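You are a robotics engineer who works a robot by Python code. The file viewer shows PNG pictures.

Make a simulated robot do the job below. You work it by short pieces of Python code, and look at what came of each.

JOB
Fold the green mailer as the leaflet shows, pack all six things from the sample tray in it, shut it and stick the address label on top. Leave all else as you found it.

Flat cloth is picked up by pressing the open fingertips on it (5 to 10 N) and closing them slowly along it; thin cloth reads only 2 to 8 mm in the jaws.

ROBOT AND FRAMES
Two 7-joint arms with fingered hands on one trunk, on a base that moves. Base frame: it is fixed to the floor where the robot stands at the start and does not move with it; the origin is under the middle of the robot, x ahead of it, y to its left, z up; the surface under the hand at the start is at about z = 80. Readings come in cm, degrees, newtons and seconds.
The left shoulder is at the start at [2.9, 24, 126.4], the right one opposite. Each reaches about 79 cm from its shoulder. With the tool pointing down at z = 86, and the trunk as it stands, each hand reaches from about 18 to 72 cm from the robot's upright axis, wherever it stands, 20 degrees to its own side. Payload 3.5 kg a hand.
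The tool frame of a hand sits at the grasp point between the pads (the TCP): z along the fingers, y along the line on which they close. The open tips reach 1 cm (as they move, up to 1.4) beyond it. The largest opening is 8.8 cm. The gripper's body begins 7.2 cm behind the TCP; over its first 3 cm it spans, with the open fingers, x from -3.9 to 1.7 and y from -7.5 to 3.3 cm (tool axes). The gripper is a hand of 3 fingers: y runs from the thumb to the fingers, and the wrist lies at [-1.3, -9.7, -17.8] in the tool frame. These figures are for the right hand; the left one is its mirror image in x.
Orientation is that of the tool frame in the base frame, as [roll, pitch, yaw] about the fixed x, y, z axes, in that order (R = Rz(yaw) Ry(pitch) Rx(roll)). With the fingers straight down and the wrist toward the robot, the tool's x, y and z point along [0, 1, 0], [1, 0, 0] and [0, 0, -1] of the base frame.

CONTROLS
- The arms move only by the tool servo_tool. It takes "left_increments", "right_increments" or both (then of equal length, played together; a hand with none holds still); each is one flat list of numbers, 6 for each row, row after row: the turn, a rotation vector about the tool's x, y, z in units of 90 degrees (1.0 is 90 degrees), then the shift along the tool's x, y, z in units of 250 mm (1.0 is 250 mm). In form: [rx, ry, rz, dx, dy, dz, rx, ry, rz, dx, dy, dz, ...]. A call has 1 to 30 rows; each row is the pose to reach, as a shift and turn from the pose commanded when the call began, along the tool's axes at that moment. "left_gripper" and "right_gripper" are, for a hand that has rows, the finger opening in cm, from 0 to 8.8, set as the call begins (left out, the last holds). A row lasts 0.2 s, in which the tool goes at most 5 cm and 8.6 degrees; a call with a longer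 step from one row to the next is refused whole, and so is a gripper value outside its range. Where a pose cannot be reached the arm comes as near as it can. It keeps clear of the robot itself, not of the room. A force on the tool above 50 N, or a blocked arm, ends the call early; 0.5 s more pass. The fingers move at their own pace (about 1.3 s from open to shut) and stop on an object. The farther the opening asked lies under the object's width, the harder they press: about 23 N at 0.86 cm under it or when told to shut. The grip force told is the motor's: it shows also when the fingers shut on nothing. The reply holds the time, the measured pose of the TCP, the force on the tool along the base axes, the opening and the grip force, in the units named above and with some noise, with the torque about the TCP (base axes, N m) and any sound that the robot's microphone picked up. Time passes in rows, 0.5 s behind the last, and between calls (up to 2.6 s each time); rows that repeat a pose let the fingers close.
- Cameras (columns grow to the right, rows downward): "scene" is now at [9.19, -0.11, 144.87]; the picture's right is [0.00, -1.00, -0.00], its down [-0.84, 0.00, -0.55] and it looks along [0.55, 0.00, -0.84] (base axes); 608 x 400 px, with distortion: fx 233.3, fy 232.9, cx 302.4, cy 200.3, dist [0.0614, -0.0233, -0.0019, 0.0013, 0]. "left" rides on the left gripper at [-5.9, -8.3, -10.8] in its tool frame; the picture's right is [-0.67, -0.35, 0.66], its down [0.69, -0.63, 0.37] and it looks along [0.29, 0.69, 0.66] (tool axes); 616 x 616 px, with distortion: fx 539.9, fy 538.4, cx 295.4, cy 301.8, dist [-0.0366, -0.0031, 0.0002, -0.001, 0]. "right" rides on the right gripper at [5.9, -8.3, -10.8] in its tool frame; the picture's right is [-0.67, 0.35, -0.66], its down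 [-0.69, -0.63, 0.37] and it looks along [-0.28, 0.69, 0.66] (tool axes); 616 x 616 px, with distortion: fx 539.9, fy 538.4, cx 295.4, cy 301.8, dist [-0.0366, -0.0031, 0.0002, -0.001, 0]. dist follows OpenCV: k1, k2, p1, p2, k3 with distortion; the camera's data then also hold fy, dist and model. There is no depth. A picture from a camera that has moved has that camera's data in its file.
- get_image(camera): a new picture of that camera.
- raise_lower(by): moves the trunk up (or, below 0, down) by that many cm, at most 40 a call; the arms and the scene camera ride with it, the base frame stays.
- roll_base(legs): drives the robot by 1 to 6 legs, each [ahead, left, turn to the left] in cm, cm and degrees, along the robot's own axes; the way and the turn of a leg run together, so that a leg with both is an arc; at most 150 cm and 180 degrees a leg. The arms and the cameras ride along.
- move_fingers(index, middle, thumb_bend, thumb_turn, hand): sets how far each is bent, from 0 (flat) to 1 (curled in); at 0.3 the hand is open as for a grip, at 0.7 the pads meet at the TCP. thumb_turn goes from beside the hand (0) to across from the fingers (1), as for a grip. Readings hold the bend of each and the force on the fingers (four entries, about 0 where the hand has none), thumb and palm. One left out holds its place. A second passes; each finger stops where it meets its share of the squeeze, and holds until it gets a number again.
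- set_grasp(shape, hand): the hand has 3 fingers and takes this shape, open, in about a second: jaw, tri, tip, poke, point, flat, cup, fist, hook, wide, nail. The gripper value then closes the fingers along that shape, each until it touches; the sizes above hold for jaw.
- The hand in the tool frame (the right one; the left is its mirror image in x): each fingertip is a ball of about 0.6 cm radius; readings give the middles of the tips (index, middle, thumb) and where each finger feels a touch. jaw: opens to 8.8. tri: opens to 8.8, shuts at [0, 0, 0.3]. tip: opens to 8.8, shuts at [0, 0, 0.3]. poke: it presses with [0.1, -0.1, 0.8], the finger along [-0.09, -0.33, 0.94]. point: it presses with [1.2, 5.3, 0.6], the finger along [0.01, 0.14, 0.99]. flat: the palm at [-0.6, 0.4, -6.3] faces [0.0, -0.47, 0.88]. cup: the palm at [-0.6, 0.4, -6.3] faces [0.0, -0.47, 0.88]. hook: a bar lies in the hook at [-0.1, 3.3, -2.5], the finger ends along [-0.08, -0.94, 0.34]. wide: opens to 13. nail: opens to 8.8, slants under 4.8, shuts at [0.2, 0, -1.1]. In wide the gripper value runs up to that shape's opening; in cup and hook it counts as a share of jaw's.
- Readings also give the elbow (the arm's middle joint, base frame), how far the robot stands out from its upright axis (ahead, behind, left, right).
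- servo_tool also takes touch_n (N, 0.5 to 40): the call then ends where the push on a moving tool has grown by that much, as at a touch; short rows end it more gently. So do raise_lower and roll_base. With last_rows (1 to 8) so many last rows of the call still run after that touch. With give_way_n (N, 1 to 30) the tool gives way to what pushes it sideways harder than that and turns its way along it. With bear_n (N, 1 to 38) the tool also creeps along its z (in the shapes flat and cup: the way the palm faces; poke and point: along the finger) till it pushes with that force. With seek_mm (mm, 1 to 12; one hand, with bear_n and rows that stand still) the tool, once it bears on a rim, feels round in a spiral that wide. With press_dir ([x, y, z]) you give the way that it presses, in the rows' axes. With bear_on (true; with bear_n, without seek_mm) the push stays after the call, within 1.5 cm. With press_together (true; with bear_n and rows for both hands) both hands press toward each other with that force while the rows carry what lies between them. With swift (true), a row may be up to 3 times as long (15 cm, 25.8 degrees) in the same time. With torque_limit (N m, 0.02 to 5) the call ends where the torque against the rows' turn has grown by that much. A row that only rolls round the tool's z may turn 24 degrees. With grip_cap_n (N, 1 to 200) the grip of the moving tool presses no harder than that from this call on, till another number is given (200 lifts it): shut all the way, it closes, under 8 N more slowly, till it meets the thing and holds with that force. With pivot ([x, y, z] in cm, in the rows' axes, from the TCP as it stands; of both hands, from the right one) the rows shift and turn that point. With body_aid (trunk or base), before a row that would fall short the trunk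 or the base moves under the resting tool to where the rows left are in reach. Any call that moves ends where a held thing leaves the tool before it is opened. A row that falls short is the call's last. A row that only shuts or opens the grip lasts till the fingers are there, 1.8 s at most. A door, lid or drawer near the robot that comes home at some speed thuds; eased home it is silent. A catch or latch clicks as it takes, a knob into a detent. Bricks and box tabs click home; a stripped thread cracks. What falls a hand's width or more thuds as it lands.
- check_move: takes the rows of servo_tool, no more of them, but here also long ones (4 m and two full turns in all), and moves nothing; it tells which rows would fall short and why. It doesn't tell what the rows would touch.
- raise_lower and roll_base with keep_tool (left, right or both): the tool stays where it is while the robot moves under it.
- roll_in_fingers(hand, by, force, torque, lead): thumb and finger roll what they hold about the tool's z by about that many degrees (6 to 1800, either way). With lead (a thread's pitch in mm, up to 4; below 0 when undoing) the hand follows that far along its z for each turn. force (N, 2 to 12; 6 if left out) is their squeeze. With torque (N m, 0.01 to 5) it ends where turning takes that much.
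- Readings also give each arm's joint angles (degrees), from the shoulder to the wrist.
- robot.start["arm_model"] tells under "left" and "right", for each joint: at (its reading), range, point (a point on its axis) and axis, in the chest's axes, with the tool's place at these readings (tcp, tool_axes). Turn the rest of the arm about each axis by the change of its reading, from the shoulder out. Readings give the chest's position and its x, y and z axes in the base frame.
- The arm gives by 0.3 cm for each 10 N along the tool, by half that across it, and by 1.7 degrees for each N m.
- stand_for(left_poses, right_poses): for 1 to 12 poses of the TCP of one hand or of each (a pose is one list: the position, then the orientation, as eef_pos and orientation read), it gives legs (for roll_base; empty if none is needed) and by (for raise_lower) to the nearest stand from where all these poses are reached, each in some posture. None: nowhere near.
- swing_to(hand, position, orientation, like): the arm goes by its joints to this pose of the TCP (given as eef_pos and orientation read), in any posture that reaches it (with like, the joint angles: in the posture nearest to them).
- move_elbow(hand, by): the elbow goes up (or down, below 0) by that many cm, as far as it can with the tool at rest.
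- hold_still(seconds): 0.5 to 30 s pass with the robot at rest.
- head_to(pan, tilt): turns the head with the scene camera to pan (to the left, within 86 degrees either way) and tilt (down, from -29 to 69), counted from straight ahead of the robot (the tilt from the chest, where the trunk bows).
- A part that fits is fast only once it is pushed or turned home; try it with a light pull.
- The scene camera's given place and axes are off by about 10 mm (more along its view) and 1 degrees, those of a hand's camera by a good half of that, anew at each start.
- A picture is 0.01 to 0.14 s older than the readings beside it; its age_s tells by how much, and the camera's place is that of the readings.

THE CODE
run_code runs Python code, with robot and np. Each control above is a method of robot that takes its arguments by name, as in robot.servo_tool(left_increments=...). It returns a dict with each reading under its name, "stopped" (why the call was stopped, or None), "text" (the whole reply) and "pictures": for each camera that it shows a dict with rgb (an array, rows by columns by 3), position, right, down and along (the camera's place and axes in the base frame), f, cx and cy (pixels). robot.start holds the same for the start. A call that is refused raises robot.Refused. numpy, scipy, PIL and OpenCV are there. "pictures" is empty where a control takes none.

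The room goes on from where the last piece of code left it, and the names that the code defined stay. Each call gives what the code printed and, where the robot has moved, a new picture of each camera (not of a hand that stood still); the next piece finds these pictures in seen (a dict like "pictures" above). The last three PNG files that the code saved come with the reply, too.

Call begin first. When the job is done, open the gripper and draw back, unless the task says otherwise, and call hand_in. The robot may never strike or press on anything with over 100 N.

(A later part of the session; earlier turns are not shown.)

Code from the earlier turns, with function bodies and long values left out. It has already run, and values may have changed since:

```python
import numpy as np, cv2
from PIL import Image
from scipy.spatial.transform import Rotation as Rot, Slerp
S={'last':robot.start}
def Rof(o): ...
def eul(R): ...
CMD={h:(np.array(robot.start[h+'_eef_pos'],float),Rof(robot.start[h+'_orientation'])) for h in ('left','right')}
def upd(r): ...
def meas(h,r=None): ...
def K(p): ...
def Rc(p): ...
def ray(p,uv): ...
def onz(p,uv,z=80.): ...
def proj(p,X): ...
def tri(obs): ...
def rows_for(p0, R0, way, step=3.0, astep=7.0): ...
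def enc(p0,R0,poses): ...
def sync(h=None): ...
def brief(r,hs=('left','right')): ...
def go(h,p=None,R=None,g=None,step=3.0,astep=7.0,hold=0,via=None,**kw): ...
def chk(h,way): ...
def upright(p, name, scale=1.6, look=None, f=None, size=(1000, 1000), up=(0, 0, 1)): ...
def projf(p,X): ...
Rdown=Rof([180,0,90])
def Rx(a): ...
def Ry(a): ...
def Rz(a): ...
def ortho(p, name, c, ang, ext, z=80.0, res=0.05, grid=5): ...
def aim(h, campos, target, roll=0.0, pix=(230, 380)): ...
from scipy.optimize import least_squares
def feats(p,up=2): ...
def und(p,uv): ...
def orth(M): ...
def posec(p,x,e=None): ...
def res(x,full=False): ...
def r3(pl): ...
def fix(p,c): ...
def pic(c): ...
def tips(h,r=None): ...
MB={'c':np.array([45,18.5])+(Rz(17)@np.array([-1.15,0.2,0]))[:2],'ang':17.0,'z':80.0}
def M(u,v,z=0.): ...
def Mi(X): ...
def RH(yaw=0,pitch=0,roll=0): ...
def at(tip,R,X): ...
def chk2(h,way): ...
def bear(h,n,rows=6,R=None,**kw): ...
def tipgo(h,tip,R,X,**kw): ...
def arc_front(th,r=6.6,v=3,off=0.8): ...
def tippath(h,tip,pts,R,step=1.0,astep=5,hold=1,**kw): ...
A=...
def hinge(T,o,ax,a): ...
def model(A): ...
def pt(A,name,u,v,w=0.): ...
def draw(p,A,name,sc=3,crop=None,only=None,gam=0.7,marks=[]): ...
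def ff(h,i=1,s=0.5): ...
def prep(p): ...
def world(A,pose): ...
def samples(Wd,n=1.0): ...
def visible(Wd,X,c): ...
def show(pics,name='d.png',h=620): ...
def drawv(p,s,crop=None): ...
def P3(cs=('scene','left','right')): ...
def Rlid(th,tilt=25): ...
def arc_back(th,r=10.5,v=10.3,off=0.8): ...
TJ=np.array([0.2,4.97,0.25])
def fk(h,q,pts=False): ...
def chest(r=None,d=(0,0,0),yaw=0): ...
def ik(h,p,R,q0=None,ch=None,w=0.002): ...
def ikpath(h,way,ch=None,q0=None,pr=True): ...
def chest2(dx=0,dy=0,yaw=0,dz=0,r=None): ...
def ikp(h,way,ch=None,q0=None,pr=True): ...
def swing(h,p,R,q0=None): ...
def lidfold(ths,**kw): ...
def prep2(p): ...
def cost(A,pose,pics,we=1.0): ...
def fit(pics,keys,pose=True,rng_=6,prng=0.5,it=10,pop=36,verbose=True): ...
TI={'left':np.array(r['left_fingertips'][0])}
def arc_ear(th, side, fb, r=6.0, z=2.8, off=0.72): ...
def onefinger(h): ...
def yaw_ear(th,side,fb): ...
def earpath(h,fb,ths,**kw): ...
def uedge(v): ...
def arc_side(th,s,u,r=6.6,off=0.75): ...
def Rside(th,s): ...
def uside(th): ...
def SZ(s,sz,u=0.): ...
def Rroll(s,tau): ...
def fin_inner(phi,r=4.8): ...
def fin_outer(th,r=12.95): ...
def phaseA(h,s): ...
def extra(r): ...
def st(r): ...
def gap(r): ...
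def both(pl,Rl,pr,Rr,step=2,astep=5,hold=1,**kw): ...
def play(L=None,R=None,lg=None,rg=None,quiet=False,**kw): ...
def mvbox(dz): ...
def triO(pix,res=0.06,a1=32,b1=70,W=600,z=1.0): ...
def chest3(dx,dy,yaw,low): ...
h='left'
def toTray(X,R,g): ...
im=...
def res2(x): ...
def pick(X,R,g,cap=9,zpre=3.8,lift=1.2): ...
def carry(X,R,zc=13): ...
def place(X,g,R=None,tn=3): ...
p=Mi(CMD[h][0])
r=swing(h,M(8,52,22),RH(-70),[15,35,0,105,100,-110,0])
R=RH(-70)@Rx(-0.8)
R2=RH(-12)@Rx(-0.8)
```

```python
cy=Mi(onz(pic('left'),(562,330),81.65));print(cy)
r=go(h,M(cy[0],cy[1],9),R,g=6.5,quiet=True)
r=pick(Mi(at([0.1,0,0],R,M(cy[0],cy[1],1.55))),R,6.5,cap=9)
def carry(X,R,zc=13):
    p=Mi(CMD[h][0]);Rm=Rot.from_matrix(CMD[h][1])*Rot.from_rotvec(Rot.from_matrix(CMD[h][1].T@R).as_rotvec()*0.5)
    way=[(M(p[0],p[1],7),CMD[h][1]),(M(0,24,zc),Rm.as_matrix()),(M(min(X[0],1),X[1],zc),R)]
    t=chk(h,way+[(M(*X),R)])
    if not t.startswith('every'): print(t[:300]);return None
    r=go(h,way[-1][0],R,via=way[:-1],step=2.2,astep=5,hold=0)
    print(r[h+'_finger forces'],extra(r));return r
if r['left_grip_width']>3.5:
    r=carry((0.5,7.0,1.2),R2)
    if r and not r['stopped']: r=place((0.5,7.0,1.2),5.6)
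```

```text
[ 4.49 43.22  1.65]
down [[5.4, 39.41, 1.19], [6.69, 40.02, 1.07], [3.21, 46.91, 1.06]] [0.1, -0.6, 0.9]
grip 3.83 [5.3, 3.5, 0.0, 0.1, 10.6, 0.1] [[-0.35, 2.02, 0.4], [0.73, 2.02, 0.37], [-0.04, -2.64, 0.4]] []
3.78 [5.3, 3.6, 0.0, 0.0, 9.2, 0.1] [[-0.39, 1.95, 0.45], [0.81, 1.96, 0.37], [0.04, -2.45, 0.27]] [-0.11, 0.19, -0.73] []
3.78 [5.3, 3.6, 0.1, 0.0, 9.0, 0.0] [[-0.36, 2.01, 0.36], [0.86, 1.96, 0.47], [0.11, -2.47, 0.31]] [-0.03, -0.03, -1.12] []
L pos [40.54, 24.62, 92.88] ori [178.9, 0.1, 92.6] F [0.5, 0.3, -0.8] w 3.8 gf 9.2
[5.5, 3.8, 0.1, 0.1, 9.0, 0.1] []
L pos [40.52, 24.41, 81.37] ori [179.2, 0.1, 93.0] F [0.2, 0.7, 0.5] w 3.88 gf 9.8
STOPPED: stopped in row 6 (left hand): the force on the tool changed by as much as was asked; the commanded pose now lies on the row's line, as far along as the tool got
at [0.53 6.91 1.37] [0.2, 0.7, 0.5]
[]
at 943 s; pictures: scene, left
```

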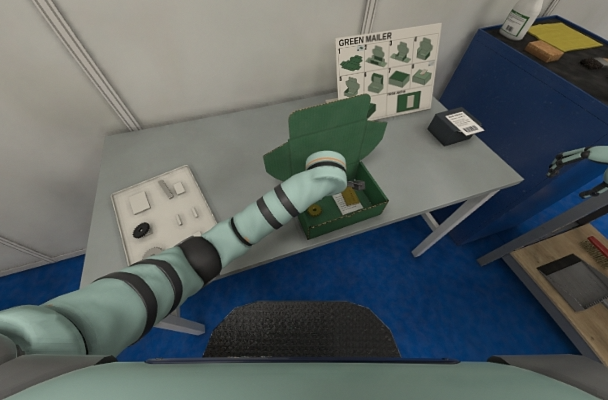

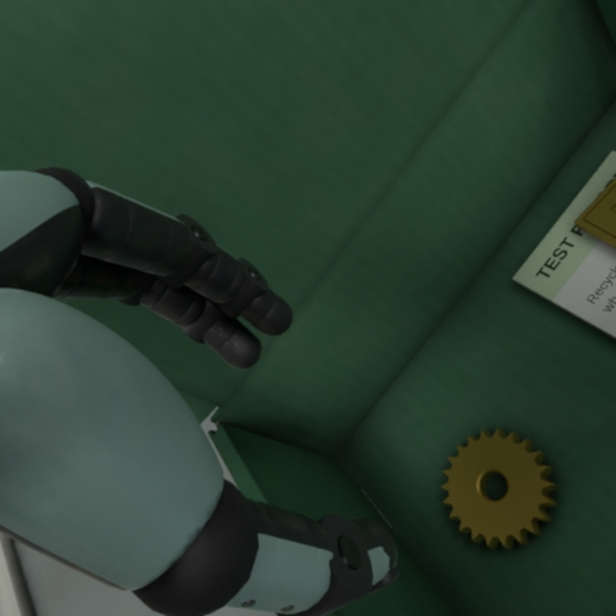

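```python
R=RH(-75)@Rx(-0.8)
way=[(M(-1,32,14),RH(-60)),(M(2.1,55.2,10),R),(M(2.1,55.2,1.5),R)]
chk2(h,way)
r=go(h,M(2.1,55.2,9),R,via=way[:1],g=7.4,quiet=True)
r=pick(Mi(at([0.1,0,0],R,M(2.1,55.2,1.6))),R,7.4,cap=10)
print(r['left_joint angles'])
```

```text
every row is in reach
down [[2.6, 51.07, 1.27], [3.89, 51.43, 1.25], [0.75, 59.55, 1.4]] [-0.3, 0.4, 1.1]
grip 4.81 [5.0, 4.4, 0.0, 0.0, 9.1, 0.1] [[-0.41, 2.72, 0.26], [0.86, 2.72, 0.28], [-0.03, -2.72, 0.24]] []
4.82 [5.3, 4.6, 0.1, 0.1, 9.9, 0.1] [[-0.38, 2.73, 0.28], [0.72, 2.71, 0.25], [0.05, -2.63, 0.33]] [-0.34, 0.11, -1.16] []
4.82 [5.3, 4.6, 0.1, 0.1, 9.8, 0.1] [[-0.38, 2.65, 0.35], [0.79, 2.68, 0.29], [0.02, -2.74, 0.23]] [-0.06, 0.1, -1.25] []
[-6.0, 71.8, -23.9, 94.5, 120.0, -45.5, -59.0]
at 956 s; pictures: scene, left
```

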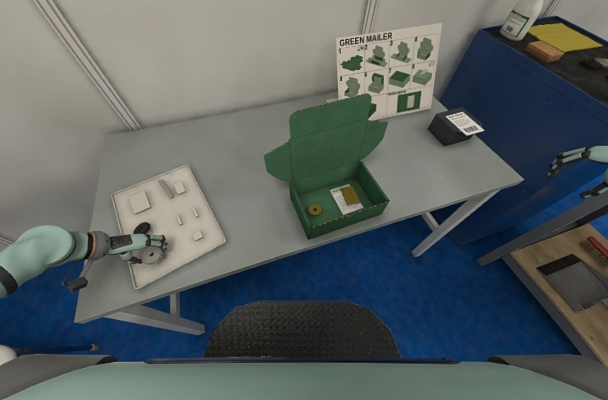

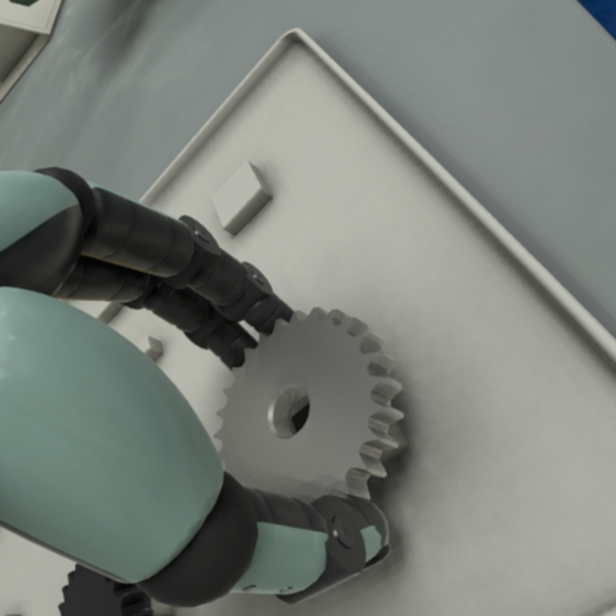

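```python
R2=RH(-74)@Rx(-0.8)
r=carry((-2.4,2.8,1.3),R2)
if r and not r['stopped']: r=place((-2.4,2.8,1.35),6.4)
Image.fromarray(draw(pic('left'),None,None,sc=1,gam=0.6)).save('d0.png')
R=RH(-45)
r=go(h,M(11,58,10),R,via=[(M(-1,30,14),RH(-70))],g=7.2,quiet=True)
B1=pic('left')
r=go(h,M(13,60,9),RH(-100),quiet=True,hold=1)
B2=pic('left');print(r['left_joint angles'])
Image.fromarray(np.hstack([draw(B1,None,None,sc=1.3,gam=0.6),draw(B2,None,None,sc=1.3,gam=0.6)])).save('d.png')
```

```text
L pos [38.75, 19.59, 93.13] ori [179.2, -0.1, 30.7] F [0.4, -0.6, -1.7] w 4.75 gf 9.7
[5.3, 4.4, 0.1, 0.1, 9.4, 0.1] []
L pos [38.81, 19.63, 81.66] ori [179.1, -0.1, 30.7] F [-0.6, 0.4, 0.2] w 4.74 gf 10.2
STOPPED: stopped in row 6 (left hand): the force on the tool changed by as much as was asked; the commanded pose now lies on the row's line, as far along as the tool got
at [-2.34  2.72  1.66] [-0.6, 0.4, 0.2]
[]
[24.6, 63.6, -23.9, 55.2, 138.5, -98.8, -71.8]
at 977 s; pictures: scene, left, d0.png, d.png
```

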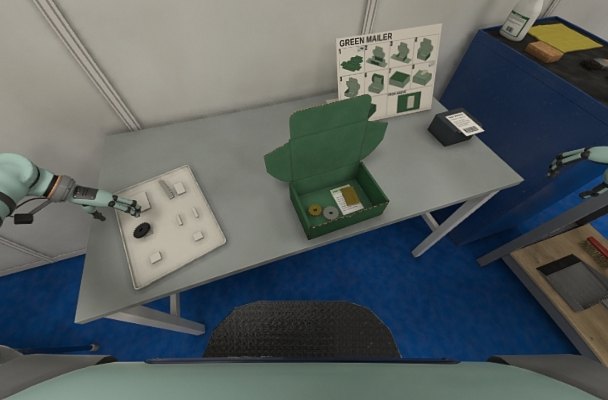

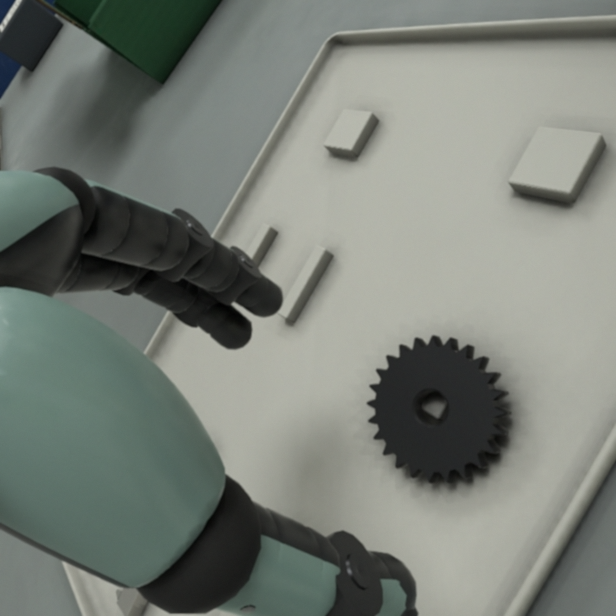

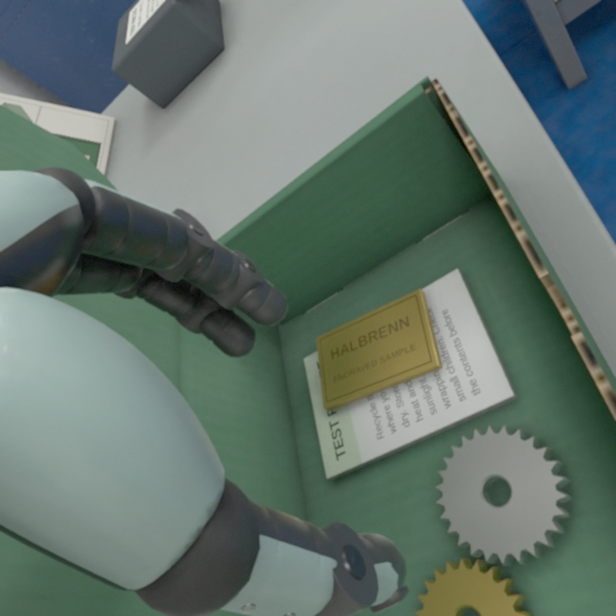

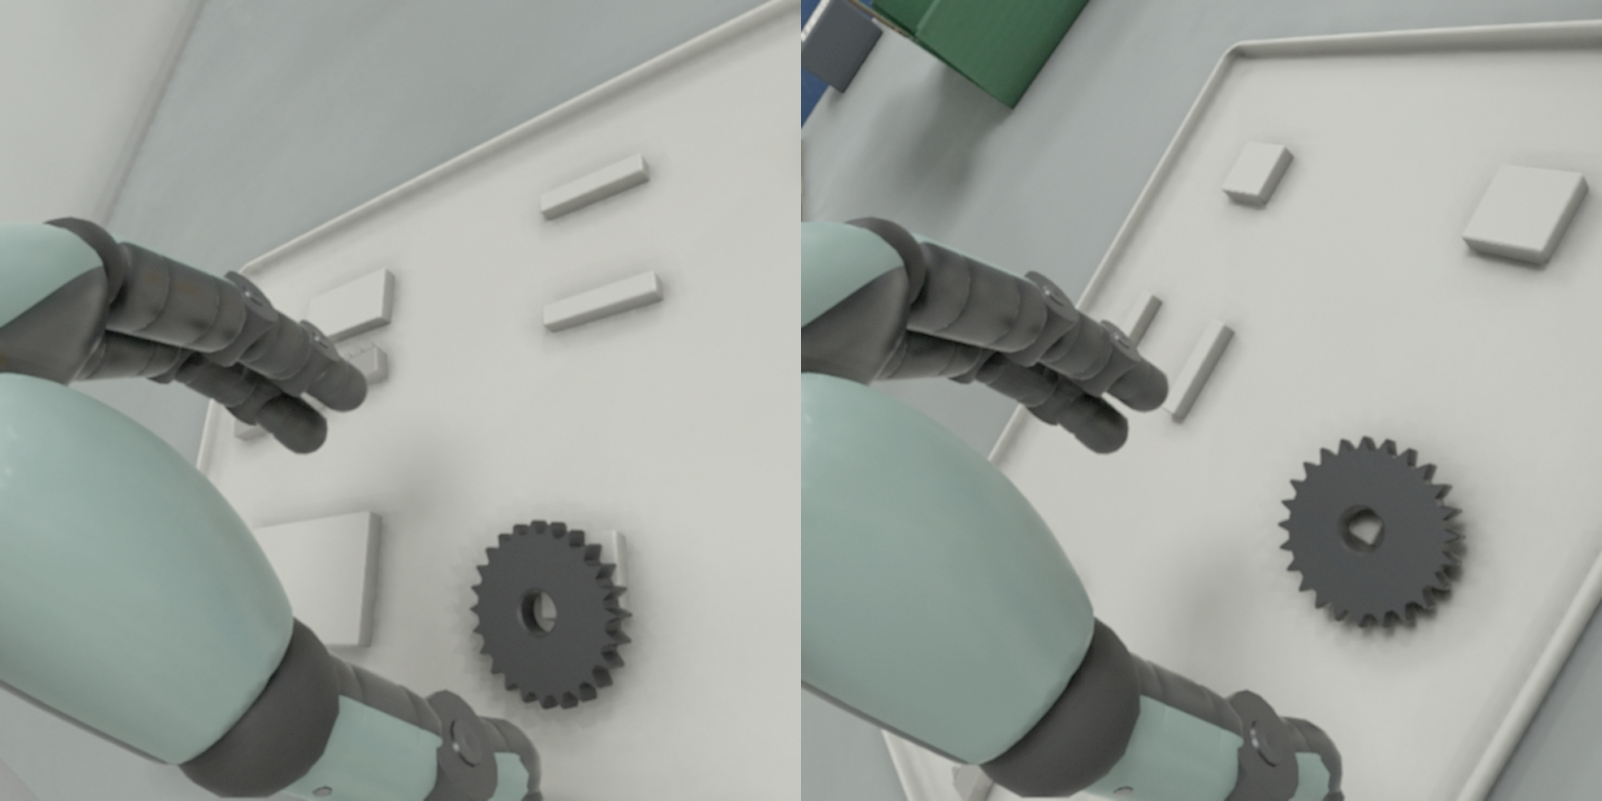

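```python
p1=np.array([(471,607),(473,587),(476,566),(484,547),(497,534),(513,527),(531,526),(551,532),(570,545),(586,562),(598,584),(605,610),(605,636),(600,660),(590,679),(575,692),(558,698),(521,693),(504,684),(490,670),(480,650),(473,629)])/1.3
p2=(np.array([(1278,524),(1282,500),(1291,480),(1304,461),(1320,448),(1341,440),(1363,437),(1386,441),(1408,451),(1426,467),(1440,488),(1447,512),(1449,537),(1445,561),(1436,584),(1422,602),(1405,616),(1384,624),(1362,625),(1340,621),(1318,610),(1300,593),(1287,572),(1280,548)])-[801,0])/1.3
def rc(x):
    c=M(*x[:3]);n=Rz(MB['ang'])@np.array([x[3],x[4],1]);n/=np.linalg.norm(n);o=[]
    for p,uv in ((B1,p1),(B2,p2)):
        d=ray(p,uv);t=((c-p['position'])@n)/(d@n);o.append(np.linalg.norm(p['position']+d*t[:,None]-c,axis=1)-x[5])
    return np.r_[np.concatenate(o),(x[2]-1.7)*0.3]
s_=least_squares(rc,[12,58.3,1.7,0.1,0.2,2.5]);print(s_.x,np.abs(s_.fun).max())
n=np.array([s_.x[3],s_.x[4],1]);n/=np.linalg.norm(n);print(np.degrees(np.arccos(n[2])),np.degrees(np.arctan2(n[1],n[0])))
```

```text
[11.83 58.67  2.15  0.16  0.3   2.36] 0.2404599385386179
18.493098815762206 61.94340797198003
at 977 s; pictures: none, as the robot has not moved
```

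```python
nw=Rz(MB['ang'])@n;y=Rz(MB['ang']-28)@np.array([1,0,0.]);y-=nw*(y@nw);y/=np.linalg.norm(y)
R=np.array([np.cross(y,-nw),y,-nw]).T@Rx(-0.8)
cw=M(11.81,58.5,1.6);P=at([0.1,0,0.3],R,cw)
chk2(h,[(P+nw*7,R),(P,R)])
r=go(h,P+nw*6,R,g=7.0,quiet=True,hold=1);sync(h)
r=go(h,P+nw*2.2,R,step=1.5,quiet=True,hold=1);sync(h)
r=go(h,P,R,step=0.4,touch_n=3,quiet=True)
print('down',Mi(tips(h)).round(2).tolist())
r=go(h,g=0,hold=8,grip_cap_n=9,quiet=True);print('grip',r[h+'_grip_width'],r[h+'_finger forces'],r.get(h+'_touch'),extra(r))
r=go(h,CMD[h][0]+[0,0,1.2],step=0.6,quiet=True)
for k in range(2):
    r=upd(robot.hold_still(seconds=1));print(r[h+'_grip_width'],r[h+'_finger forces'],r.get(h+'_touch'),r[h+'_mean force'],extra(r))
print(r['left_joint angles'])
```

```text
every row is in reach
down [[15.09, 56.16, 1.76], [15.78, 57.37, 1.36], [7.9, 60.49, 1.57]]
grip 4.38 [5.8, 2.5, 0.0, 0.0, 8.6, 0.0] [[-0.49, 2.56, 0.2], [0.84, 2.38, 0.32], [0.06, -2.55, 0.16]] []
4.38 [5.8, 2.6, 0.1, 0.1, 8.5, 0.1] [[-0.47, 2.47, 0.31], [0.79, 2.33, 0.34], [0.05, -2.46, 0.19]] [-0.03, 0.28, -0.17] []
4.38 [5.8, 2.6, 0.0, 0.0, 8.6, 0.1] [[-0.5, 2.55, 0.37], [0.8, 2.41, 0.35], [-0.02, -2.44, 0.26]] [-0.14, 0.05, 0.35] []
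[4.0, 66.8, -24.8, 74.2, 124.2, -39.7, -25.1]
at 989 s; pictures: scene, left
```

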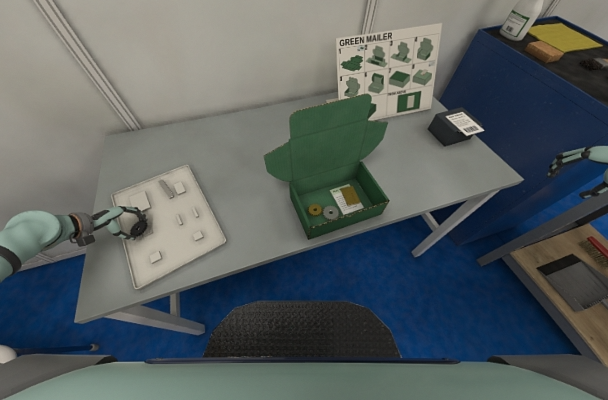

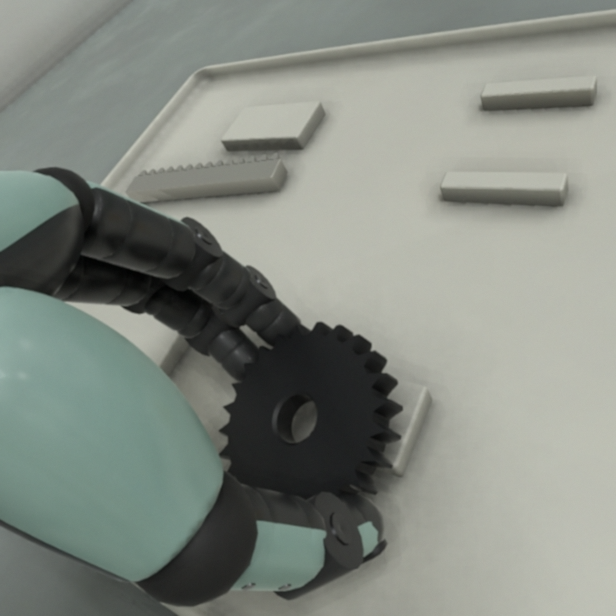

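```python
R2=Rz(MB['ang'])@Ry(-4)@Rz(-92)@Rdown@Rx(-0.8)
r=go(h,CMD[h][0]+[0,0,3],quiet=True)
r=carry((3.6,2.2,1.4),R2)
if r and not r['stopped']: r=place((3.6,2.2,1.4),5.6)
Image.fromarray(draw(pic('left'),None,None,sc=1,gam=0.6)).save('d0.png')
```

```text
L pos [42.09, 20.14, 93.18] ori [179.1, -3.9, 12.8] F [0.3, -0.1, -0.6] w 4.41 gf 8.8
[6.4, 3.0, 0.0, 0.0, 9.3, 0.0] []
L pos [44.86, 20.67, 81.77] ori [179.6, -4.4, 12.8] F [0.3, 0.5, -0.6] w 4.41 gf 9.1
STOPPED: stopped in row 6 (left hand): the force on the tool changed by as much as was asked; the commanded pose now lies on the row's line, as far along as the tool got
at [3.77 2.18 1.77] [0.3, 0.5, -0.6]
[]
at 1006 s; pictures: scene, left, d0.png
```

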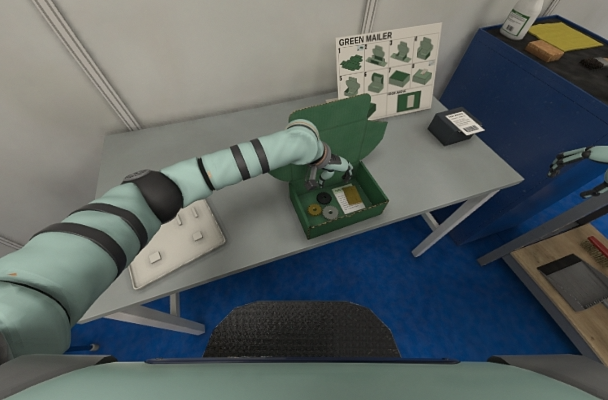

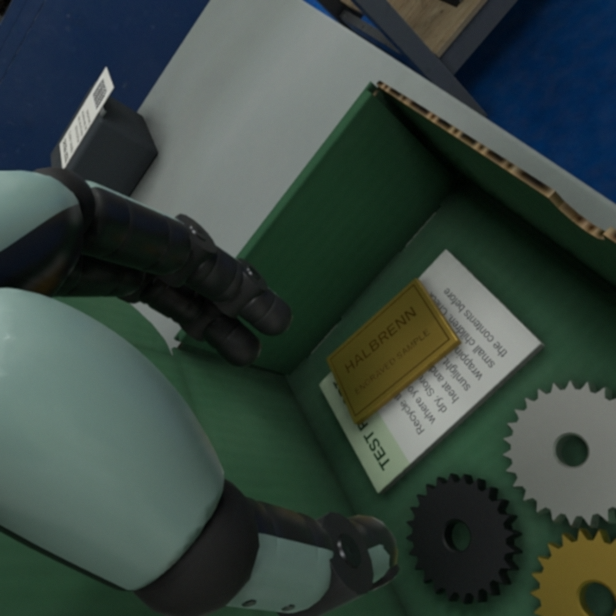

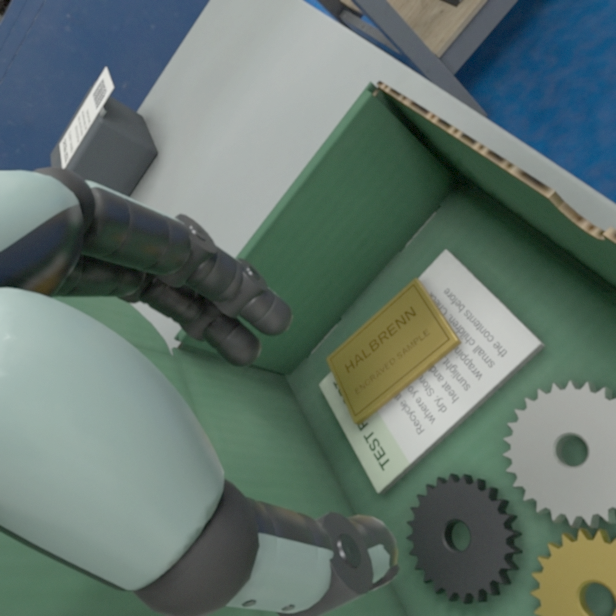

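```python
r=go(h,M(12,48,20),RH(-71),via=[(M(-1,30,16),RH(-80))],quiet=True)
upd(robot.set_grasp(shape='nail',hand=h))
r=go(h,M(16,51,22),RH(-71),quiet=True)
r=upd(robot.raise_lower(by=-8));sync()
R=RH(-70.7)
chk2(h,[(M(26.06,51.03,6),R),(M(26.06,51.03,0),R),(M(26,51,7),R),(M(0,24,13),RH(-85)),(M(1,-1.8,13),RH(-90)),(M(1,-1.8,1),RH(-90))])
r=go(h,M(23,51,9),R,g=6,quiet=True,hold=2)
lp=pic('left');o1=ortho(lp,None,MB['c'],MB['ang'],((19,33),(45,57)),z=80.95,res=0.02,grid=1)
r=go(h,M(26.06,51.03,2.5),R,g=2.4,quiet=True,hold=3,step=1.5)
lp=pic('left');o2=ortho(lp,None,MB['c'],MB['ang'],((19,33),(45,57)),z=80.95,res=0.02,grid=1)
Image.fromarray(np.hstack([o1,o2])).save('o.png');print(Mi(tips(h)),r['left_joint angles'])
```

```text
every row is in reach
[[26.56 49.37  3.44]
 [26.77 51.63  6.44]
 [25.37 52.84  3.54]] [44.5, 54.3, -26.4, 42.4, 121.3, -79.3, -51.9]
at 1018 s; pictures: scene, right, left, o.png
```

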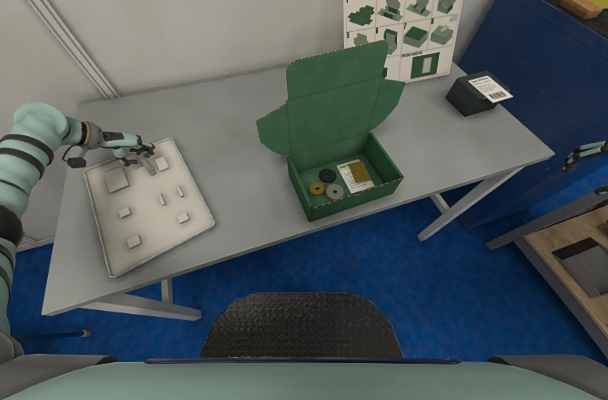

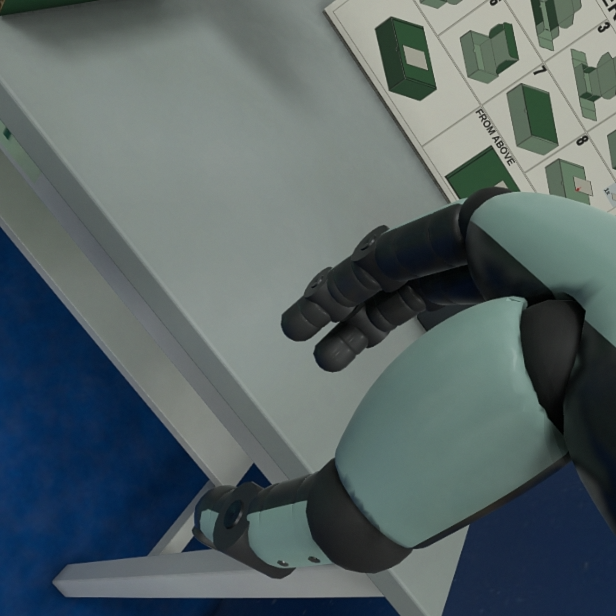

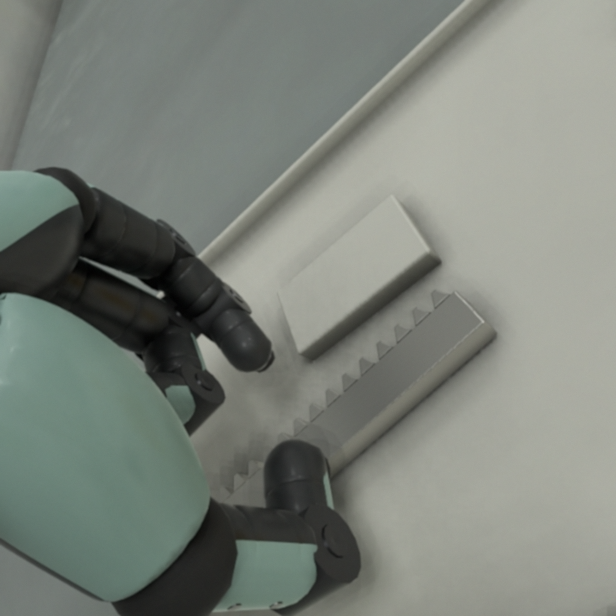

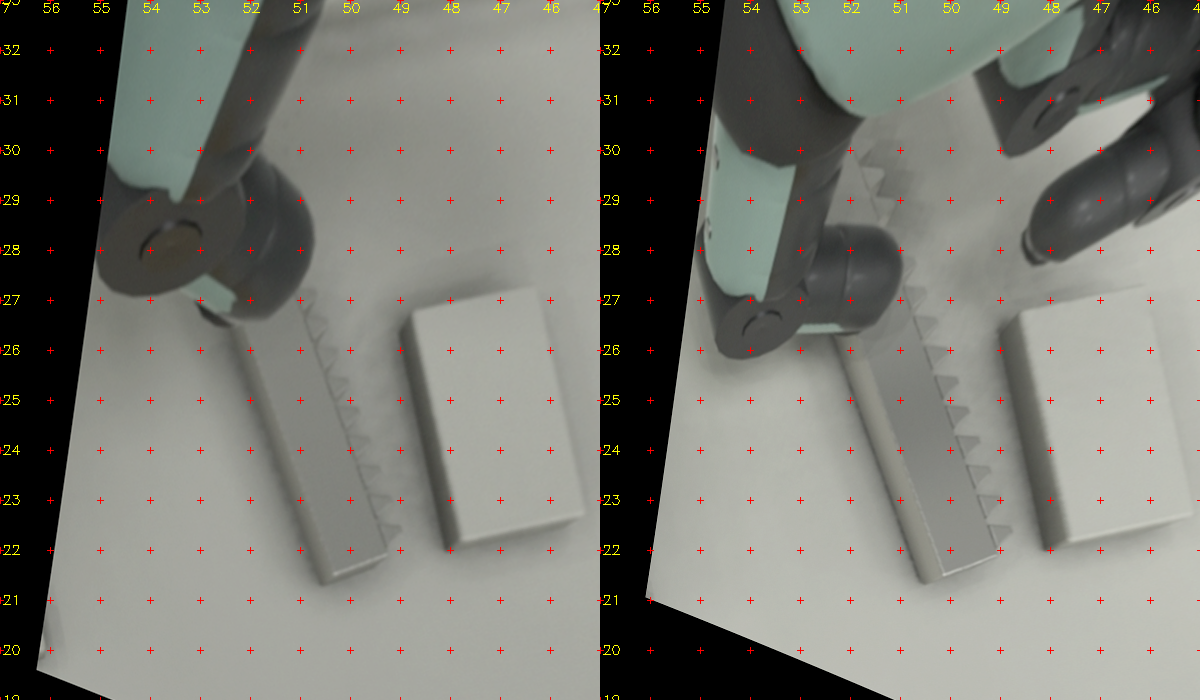

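```python
import inspect
print(h, meas(h)[0] if isinstance(meas(h),tuple) else meas(h))
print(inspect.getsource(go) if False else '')
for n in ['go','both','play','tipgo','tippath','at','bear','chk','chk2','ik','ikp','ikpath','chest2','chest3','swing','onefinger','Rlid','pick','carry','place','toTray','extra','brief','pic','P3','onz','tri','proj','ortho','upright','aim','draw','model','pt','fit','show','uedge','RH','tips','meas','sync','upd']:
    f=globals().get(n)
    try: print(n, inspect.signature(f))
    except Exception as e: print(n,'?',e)
print(A); print(MB); print(CMD); print(TI, TJ)
print(tips(h))
print(S['last']['text'])
```

```text
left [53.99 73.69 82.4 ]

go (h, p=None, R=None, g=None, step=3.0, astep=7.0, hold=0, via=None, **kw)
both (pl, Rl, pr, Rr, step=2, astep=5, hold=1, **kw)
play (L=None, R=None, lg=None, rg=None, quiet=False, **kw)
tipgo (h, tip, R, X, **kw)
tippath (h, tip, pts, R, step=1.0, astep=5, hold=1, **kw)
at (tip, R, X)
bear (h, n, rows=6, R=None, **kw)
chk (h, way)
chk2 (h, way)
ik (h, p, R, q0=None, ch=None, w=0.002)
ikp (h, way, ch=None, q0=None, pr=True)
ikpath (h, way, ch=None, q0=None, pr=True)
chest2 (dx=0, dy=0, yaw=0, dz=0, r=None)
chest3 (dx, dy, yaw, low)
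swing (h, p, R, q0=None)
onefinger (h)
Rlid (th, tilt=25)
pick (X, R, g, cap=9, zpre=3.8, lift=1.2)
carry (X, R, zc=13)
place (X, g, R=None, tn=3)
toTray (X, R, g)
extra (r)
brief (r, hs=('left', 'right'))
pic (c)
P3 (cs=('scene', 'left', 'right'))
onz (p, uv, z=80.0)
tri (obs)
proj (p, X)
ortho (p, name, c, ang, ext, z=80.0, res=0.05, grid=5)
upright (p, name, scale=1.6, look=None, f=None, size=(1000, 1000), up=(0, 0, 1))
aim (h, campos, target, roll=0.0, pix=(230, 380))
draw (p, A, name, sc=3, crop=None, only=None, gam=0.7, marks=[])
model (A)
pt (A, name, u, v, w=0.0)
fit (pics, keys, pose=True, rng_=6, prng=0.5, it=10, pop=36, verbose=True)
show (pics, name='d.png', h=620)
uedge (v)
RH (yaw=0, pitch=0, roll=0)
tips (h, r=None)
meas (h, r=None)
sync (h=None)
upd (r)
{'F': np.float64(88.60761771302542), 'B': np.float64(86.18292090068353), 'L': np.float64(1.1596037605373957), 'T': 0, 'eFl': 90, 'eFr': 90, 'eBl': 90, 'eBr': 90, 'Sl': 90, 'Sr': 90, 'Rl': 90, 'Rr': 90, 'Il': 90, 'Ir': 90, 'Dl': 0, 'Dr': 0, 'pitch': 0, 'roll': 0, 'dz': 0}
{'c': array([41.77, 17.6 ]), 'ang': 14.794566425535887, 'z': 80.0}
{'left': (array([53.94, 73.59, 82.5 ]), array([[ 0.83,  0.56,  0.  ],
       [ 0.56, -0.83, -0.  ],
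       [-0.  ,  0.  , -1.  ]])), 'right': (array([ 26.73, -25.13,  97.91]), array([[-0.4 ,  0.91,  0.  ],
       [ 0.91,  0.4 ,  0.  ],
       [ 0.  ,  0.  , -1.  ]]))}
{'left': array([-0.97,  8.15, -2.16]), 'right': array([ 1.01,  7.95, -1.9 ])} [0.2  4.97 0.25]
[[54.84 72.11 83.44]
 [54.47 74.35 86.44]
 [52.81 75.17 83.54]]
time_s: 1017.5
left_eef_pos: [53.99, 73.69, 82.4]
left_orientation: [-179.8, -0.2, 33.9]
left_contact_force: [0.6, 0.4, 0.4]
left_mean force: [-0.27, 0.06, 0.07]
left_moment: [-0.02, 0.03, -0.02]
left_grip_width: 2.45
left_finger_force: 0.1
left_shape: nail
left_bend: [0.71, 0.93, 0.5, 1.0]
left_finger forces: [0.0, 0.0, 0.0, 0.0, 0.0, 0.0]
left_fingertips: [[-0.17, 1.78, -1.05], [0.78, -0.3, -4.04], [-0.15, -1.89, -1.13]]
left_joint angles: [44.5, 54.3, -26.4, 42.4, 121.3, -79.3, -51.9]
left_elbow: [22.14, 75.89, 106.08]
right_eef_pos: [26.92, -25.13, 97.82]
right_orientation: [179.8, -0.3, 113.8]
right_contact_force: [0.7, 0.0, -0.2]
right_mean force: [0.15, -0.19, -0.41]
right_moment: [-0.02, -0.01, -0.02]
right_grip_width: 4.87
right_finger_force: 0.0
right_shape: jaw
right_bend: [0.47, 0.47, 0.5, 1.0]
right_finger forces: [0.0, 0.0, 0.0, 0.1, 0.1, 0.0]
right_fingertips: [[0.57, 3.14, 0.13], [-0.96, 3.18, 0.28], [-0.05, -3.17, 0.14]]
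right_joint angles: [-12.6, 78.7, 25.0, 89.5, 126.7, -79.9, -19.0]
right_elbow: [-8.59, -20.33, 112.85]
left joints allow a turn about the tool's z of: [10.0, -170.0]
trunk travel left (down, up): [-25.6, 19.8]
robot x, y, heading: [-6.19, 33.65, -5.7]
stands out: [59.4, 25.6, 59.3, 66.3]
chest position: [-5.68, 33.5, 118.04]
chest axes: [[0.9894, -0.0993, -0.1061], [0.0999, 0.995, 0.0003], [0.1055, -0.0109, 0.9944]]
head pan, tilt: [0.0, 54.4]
at 1018 s; pictures: none, as the robot has not moved
```

```python
h='left'
r=go(h,M(26.0,51.0,1.0),RH(-70.7),step=0.4,hold=1,quiet=True)
r=go(h,M(26.0,51.0,-0.1),RH(-70.7),step=0.1,touch_n=2.5,quiet=True)
print(r['stopped'],Mi(meas(h)),r['left_contact_force'],r['left_finger forces']); print([Mi(t).round(2) for t in tips(h)])
```

```text
L pos [54.12, 73.63, 80.29] ori [-179.9, -0.2, 34.0] F [0.4, 1.1, 1.7] w 2.49 gf 0.1
STOPPED: stopped in row 9 (left hand): the force on the tool changed by as much as was asked; the commanded pose now lies on the row's line, as far along as the tool got
Traceback (most recent call last):
  File "code119", line 4, in <module>
    print(r['stopped'],Mi(meas(h)),r['left_contact_force'],r['left_finger forces']); print([Mi(t).round(2) for t in tips(h)])
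                       ~~^^^^^^^^^
  File "code18", line 4, in Mi
    def Mi(X): return (np.array(X,float)-np.array([*MB['c'],MB['z']]))@Rz(MB['ang'])
                       ~~~~~~~~^^^^^^^^^
ValueError: setting an array element with a sequence. The requested array has an inhomogeneous shape after 2 dimensions. The detected shape was (2, 3) + inhomogeneous part.
at 1021 s; pictures: scene, left
```

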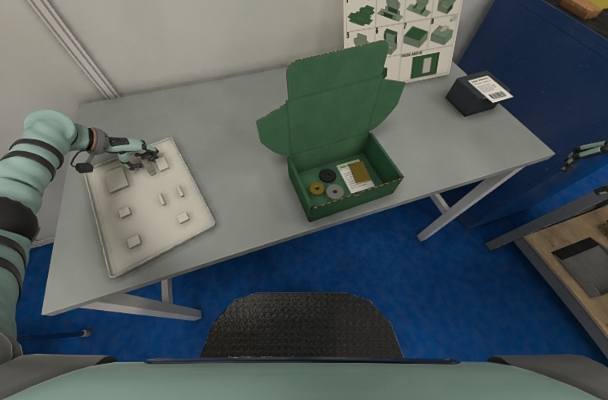

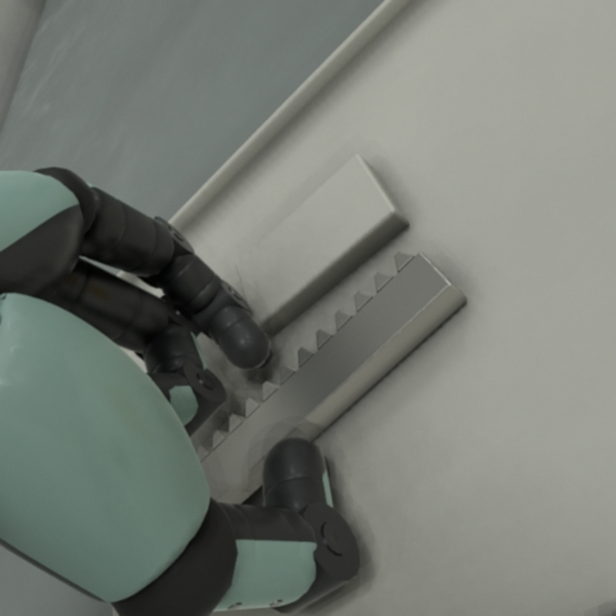

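```python
r=S['last']
print(Mi(meas(h)[0]),r['left_contact_force'],r['left_finger forces']); print([Mi(t).round(2) for t in tips(h)])
r=go(h,g=0,hold=10,grip_cap_n=5,bear_n=3,quiet=True)
print(r['stopped'],Mi(meas(h)[0]),r['left_contact_force'],r['left_finger forces'],r['left_grip_width'],r['left_fingertips'])
sync(h)
p=Mi(meas(h)[0])
r=go(h,M(p[0],p[1],2.5),RH(-70.7),step=0.8,hold=1,quiet=True)
print(r['stopped'],Mi(meas(h)[0]),r['left_contact_force'],r['left_finger forces'],r['left_grip_width'],r['left_fingertips']); extra(r)
```

```text
[26.25 51.02  0.29] [0.4, 1.1, 1.7] [1.8, 0.1, 0.0, 0.0, 0.1, 0.1]
[array([26.67, 49.28,  1.34]), array([26.94, 51.55,  4.24]), array([25.48, 52.75,  1.42])]
None [26.18 51.03  0.39] [-0.6, -0.1, 2.2] [4.9, 0.0, 0.1, 0.1, 5.2, 0.0] 1.15 [[-0.16, 1.01, -0.96], [0.73, -0.35, -4.84], [-0.22, -1.39, -1.16]]
None [26.23 51.16  2.43] [0.3, -0.7, -0.6] [2.5, 0.0, 0.1, 0.0, 2.4, 0.1] 1.07 [[-0.16, 1.01, -0.96], [0.67, -0.38, -4.5], [-0.22, -1.39, -1.16]]
at 1026 s; pictures: scene, left
```

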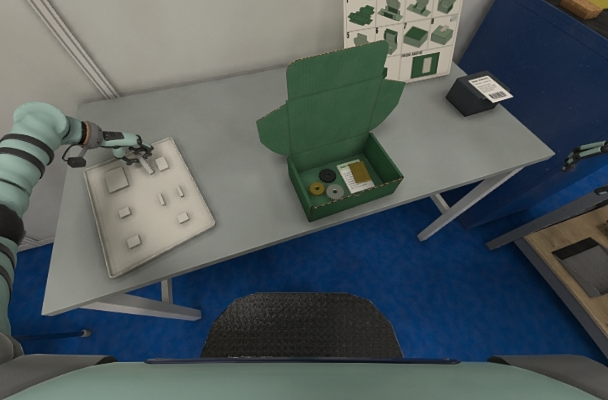

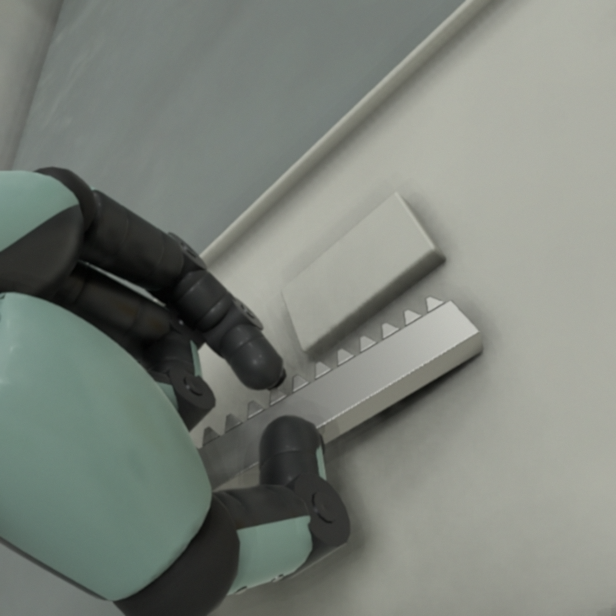

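```python
P=P3(('scene','left'))
p=P['left']
for nm,uv in dict(b1=(397,193),b2=(443,255),b3=(302,350),b4=(283,290)).items():
    print(nm,[Mi(onz(p,uv,80+z)).round(2) for z in (0.87,1.2)])
print('block foot',Mi(onz(p,(446,261),80.37)), Mi(onz(p,(308,358),80.37)))
for nm,uv in dict(r1=(448,300),r2=(481,333),r3=(483,347)).items():
    print(nm,[Mi(onz(p,uv,80+z)).round(2) for z in (0.37,1.0)])
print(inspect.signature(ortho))
ortho(P['scene'],'o.png',M(18,52,0)[:2],MB['ang'],22,z=81.5,res=0.05,grid=5)
from PIL import Image
im=Image.fromarray(P['scene']['rgb'][110:290,70:230]).resize((960,1080),Image.BICUBIC); im.save('c.png')
```

```text
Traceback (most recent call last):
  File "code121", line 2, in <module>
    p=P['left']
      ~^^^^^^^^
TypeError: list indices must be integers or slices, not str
at 1026 s; pictures: none, as the robot has not moved
```

```python
ps,p=P
for nm,uv in dict(b1=(397,193),b2=(443,255),b3=(302,350),b4=(283,290)).items():
    print(nm,[Mi(onz(p,uv,80+z)).round(2) for z in (0.87,1.2)])
print('block foot',Mi(onz(p,(446,261),80.37)), Mi(onz(p,(308,358),80.37)))
for nm,uv in dict(r1=(448,300),r2=(481,333),r3=(483,347)).items():
    print(nm,[Mi(onz(p,uv,80+z)).round(2) for z in (0.37,1.0)])
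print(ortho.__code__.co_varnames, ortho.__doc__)
from PIL import Image
im=Image.fromarray(ps['rgb'][110:290,70:230]).resize((960,1080),Image.BICUBIC); im.save('c.png')
Image.fromarray(p['rgb'][150:550,150:550]).resize((1000,1000),Image.BICUBIC).save('c2.png')
for nm,uv in dict(FL=(83,171),FR=(171,138),NR=(215,223),NL=(110,277)).items():
    print(nm,[Mi(onz(ps,uv,80+z)).round(1) for z in (1,2)])
```

```text
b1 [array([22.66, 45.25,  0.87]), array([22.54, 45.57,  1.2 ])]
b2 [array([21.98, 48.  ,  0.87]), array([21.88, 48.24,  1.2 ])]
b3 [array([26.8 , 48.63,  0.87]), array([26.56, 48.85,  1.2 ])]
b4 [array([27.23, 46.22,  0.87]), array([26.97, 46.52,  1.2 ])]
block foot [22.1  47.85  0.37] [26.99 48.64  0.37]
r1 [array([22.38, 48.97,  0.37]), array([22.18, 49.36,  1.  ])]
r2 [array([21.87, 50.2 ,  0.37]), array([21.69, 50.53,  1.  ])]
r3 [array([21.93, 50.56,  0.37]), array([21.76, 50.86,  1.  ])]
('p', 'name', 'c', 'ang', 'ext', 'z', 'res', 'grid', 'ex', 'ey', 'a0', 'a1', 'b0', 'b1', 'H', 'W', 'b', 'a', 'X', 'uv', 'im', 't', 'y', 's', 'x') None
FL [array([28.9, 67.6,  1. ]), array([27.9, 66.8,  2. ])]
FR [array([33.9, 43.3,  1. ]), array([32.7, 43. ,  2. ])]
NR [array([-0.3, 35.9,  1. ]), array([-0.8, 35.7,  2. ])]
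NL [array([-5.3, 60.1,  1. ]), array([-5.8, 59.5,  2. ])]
at 1026 s; pictures: c.png, c2.png
```

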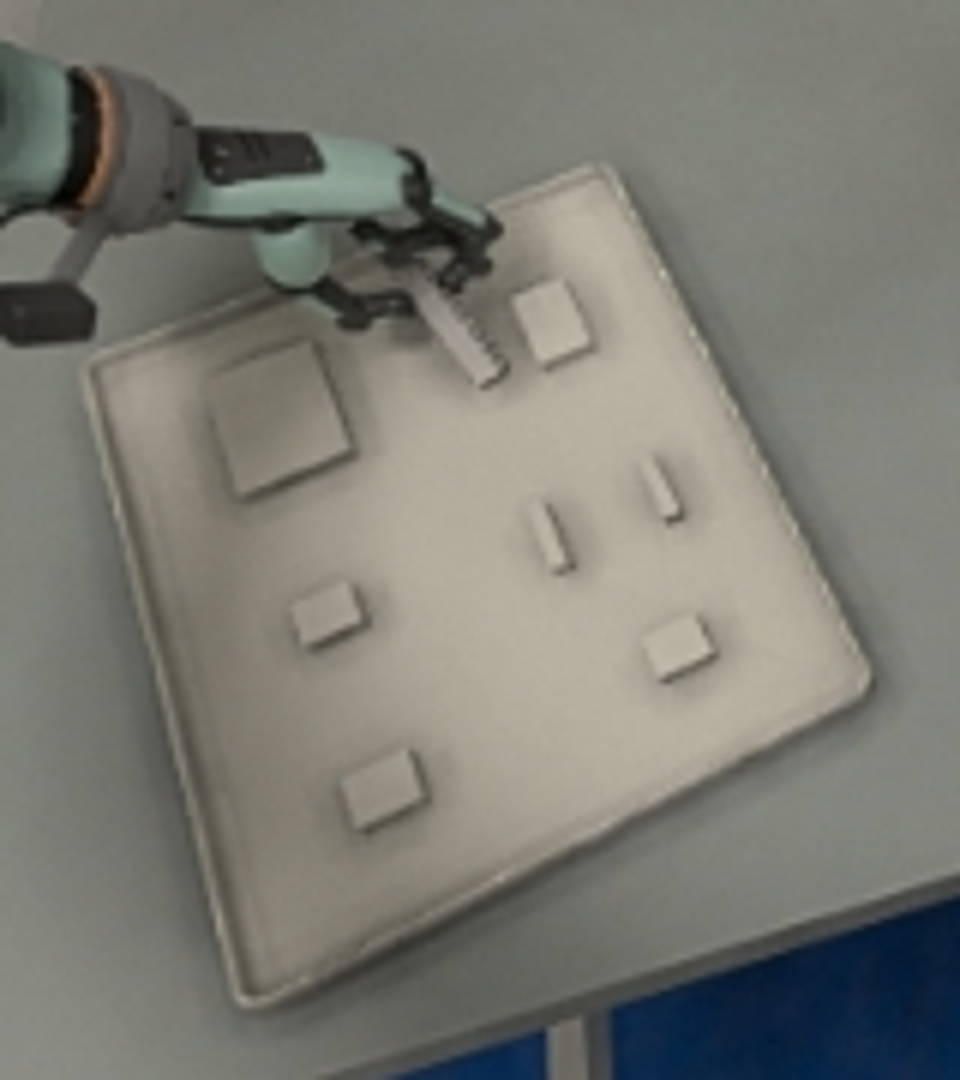

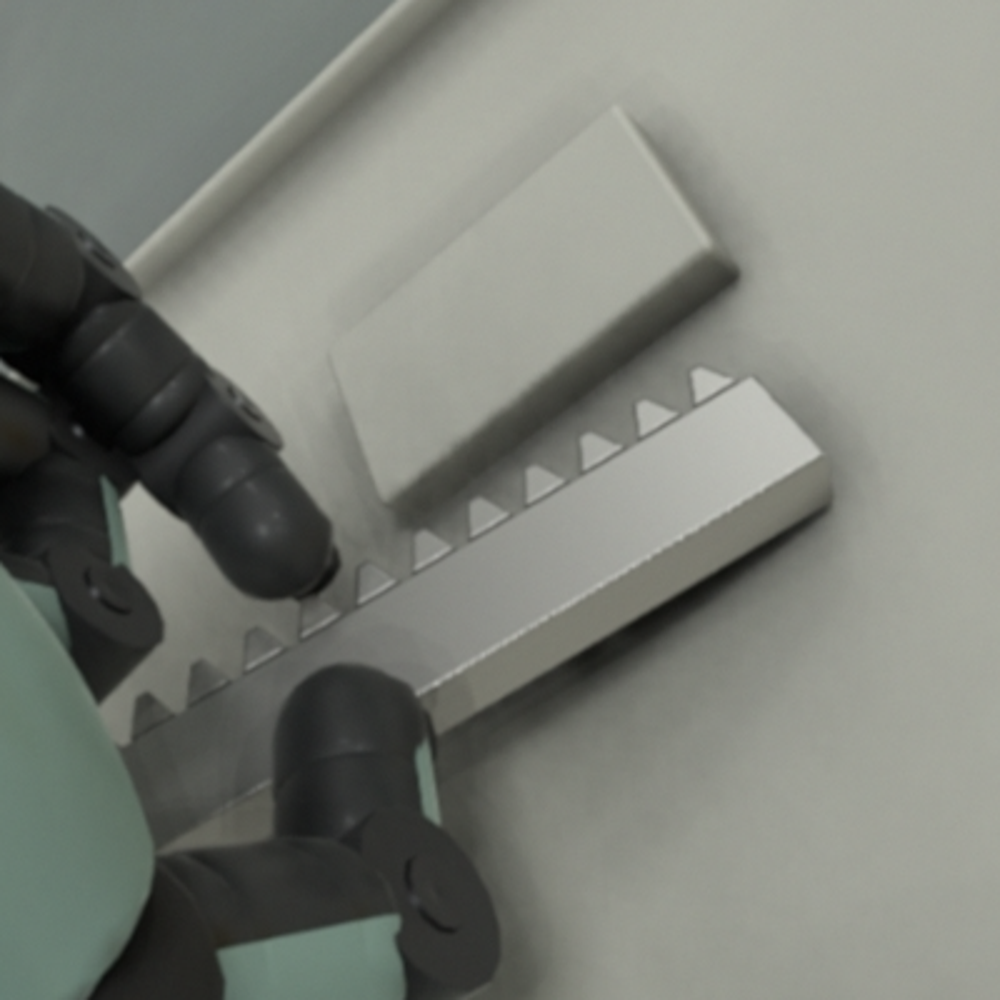

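```python
e0=np.array([21.95,49.95,0.95]); pin=np.array([26.2,51.35,3.0])
d=(pin-e0)/np.linalg.norm(pin-e0); print(d,np.linalg.norm(pin-e0))
from PIL import ImageDraw
im=Image.fromarray(ps['rgb'][130:190,120:180]).resize((1080,1080),Image.BICUBIC); D=ImageDraw.Draw(im)
for L in (0,4,8,9):
    X=e0+d*L
    uv=np.array(proj(ps,M(*X))).ravel(); x,y=(uv[0]-120+.5)*18,(uv[1]-130+.5)*18
    D.ellipse([x-5,y-5,x+5,y+5],outline='red'); D.text((x+8,y),str(L),fill='red')
im.save('c.png')
R0=RH(-70.7)
print(chk2('left',[(M(29.2,52.2,2.5),R0),(M(29.2,52.2,1.0),R0),(M(29.2,52.2,5.0),R0)]))
```

```text
[0.86 0.28 0.42] 4.921889880929885
left hand would fall short: row 1, 2 (row 1: the arm is stretched; short by 1.0 cm and 0.0 degrees; another posture of the arm reaches the last pose; with body_aid the robot looks for a place from which the rows are in reach)
None
at 1026 s; pictures: scene, c.png
```

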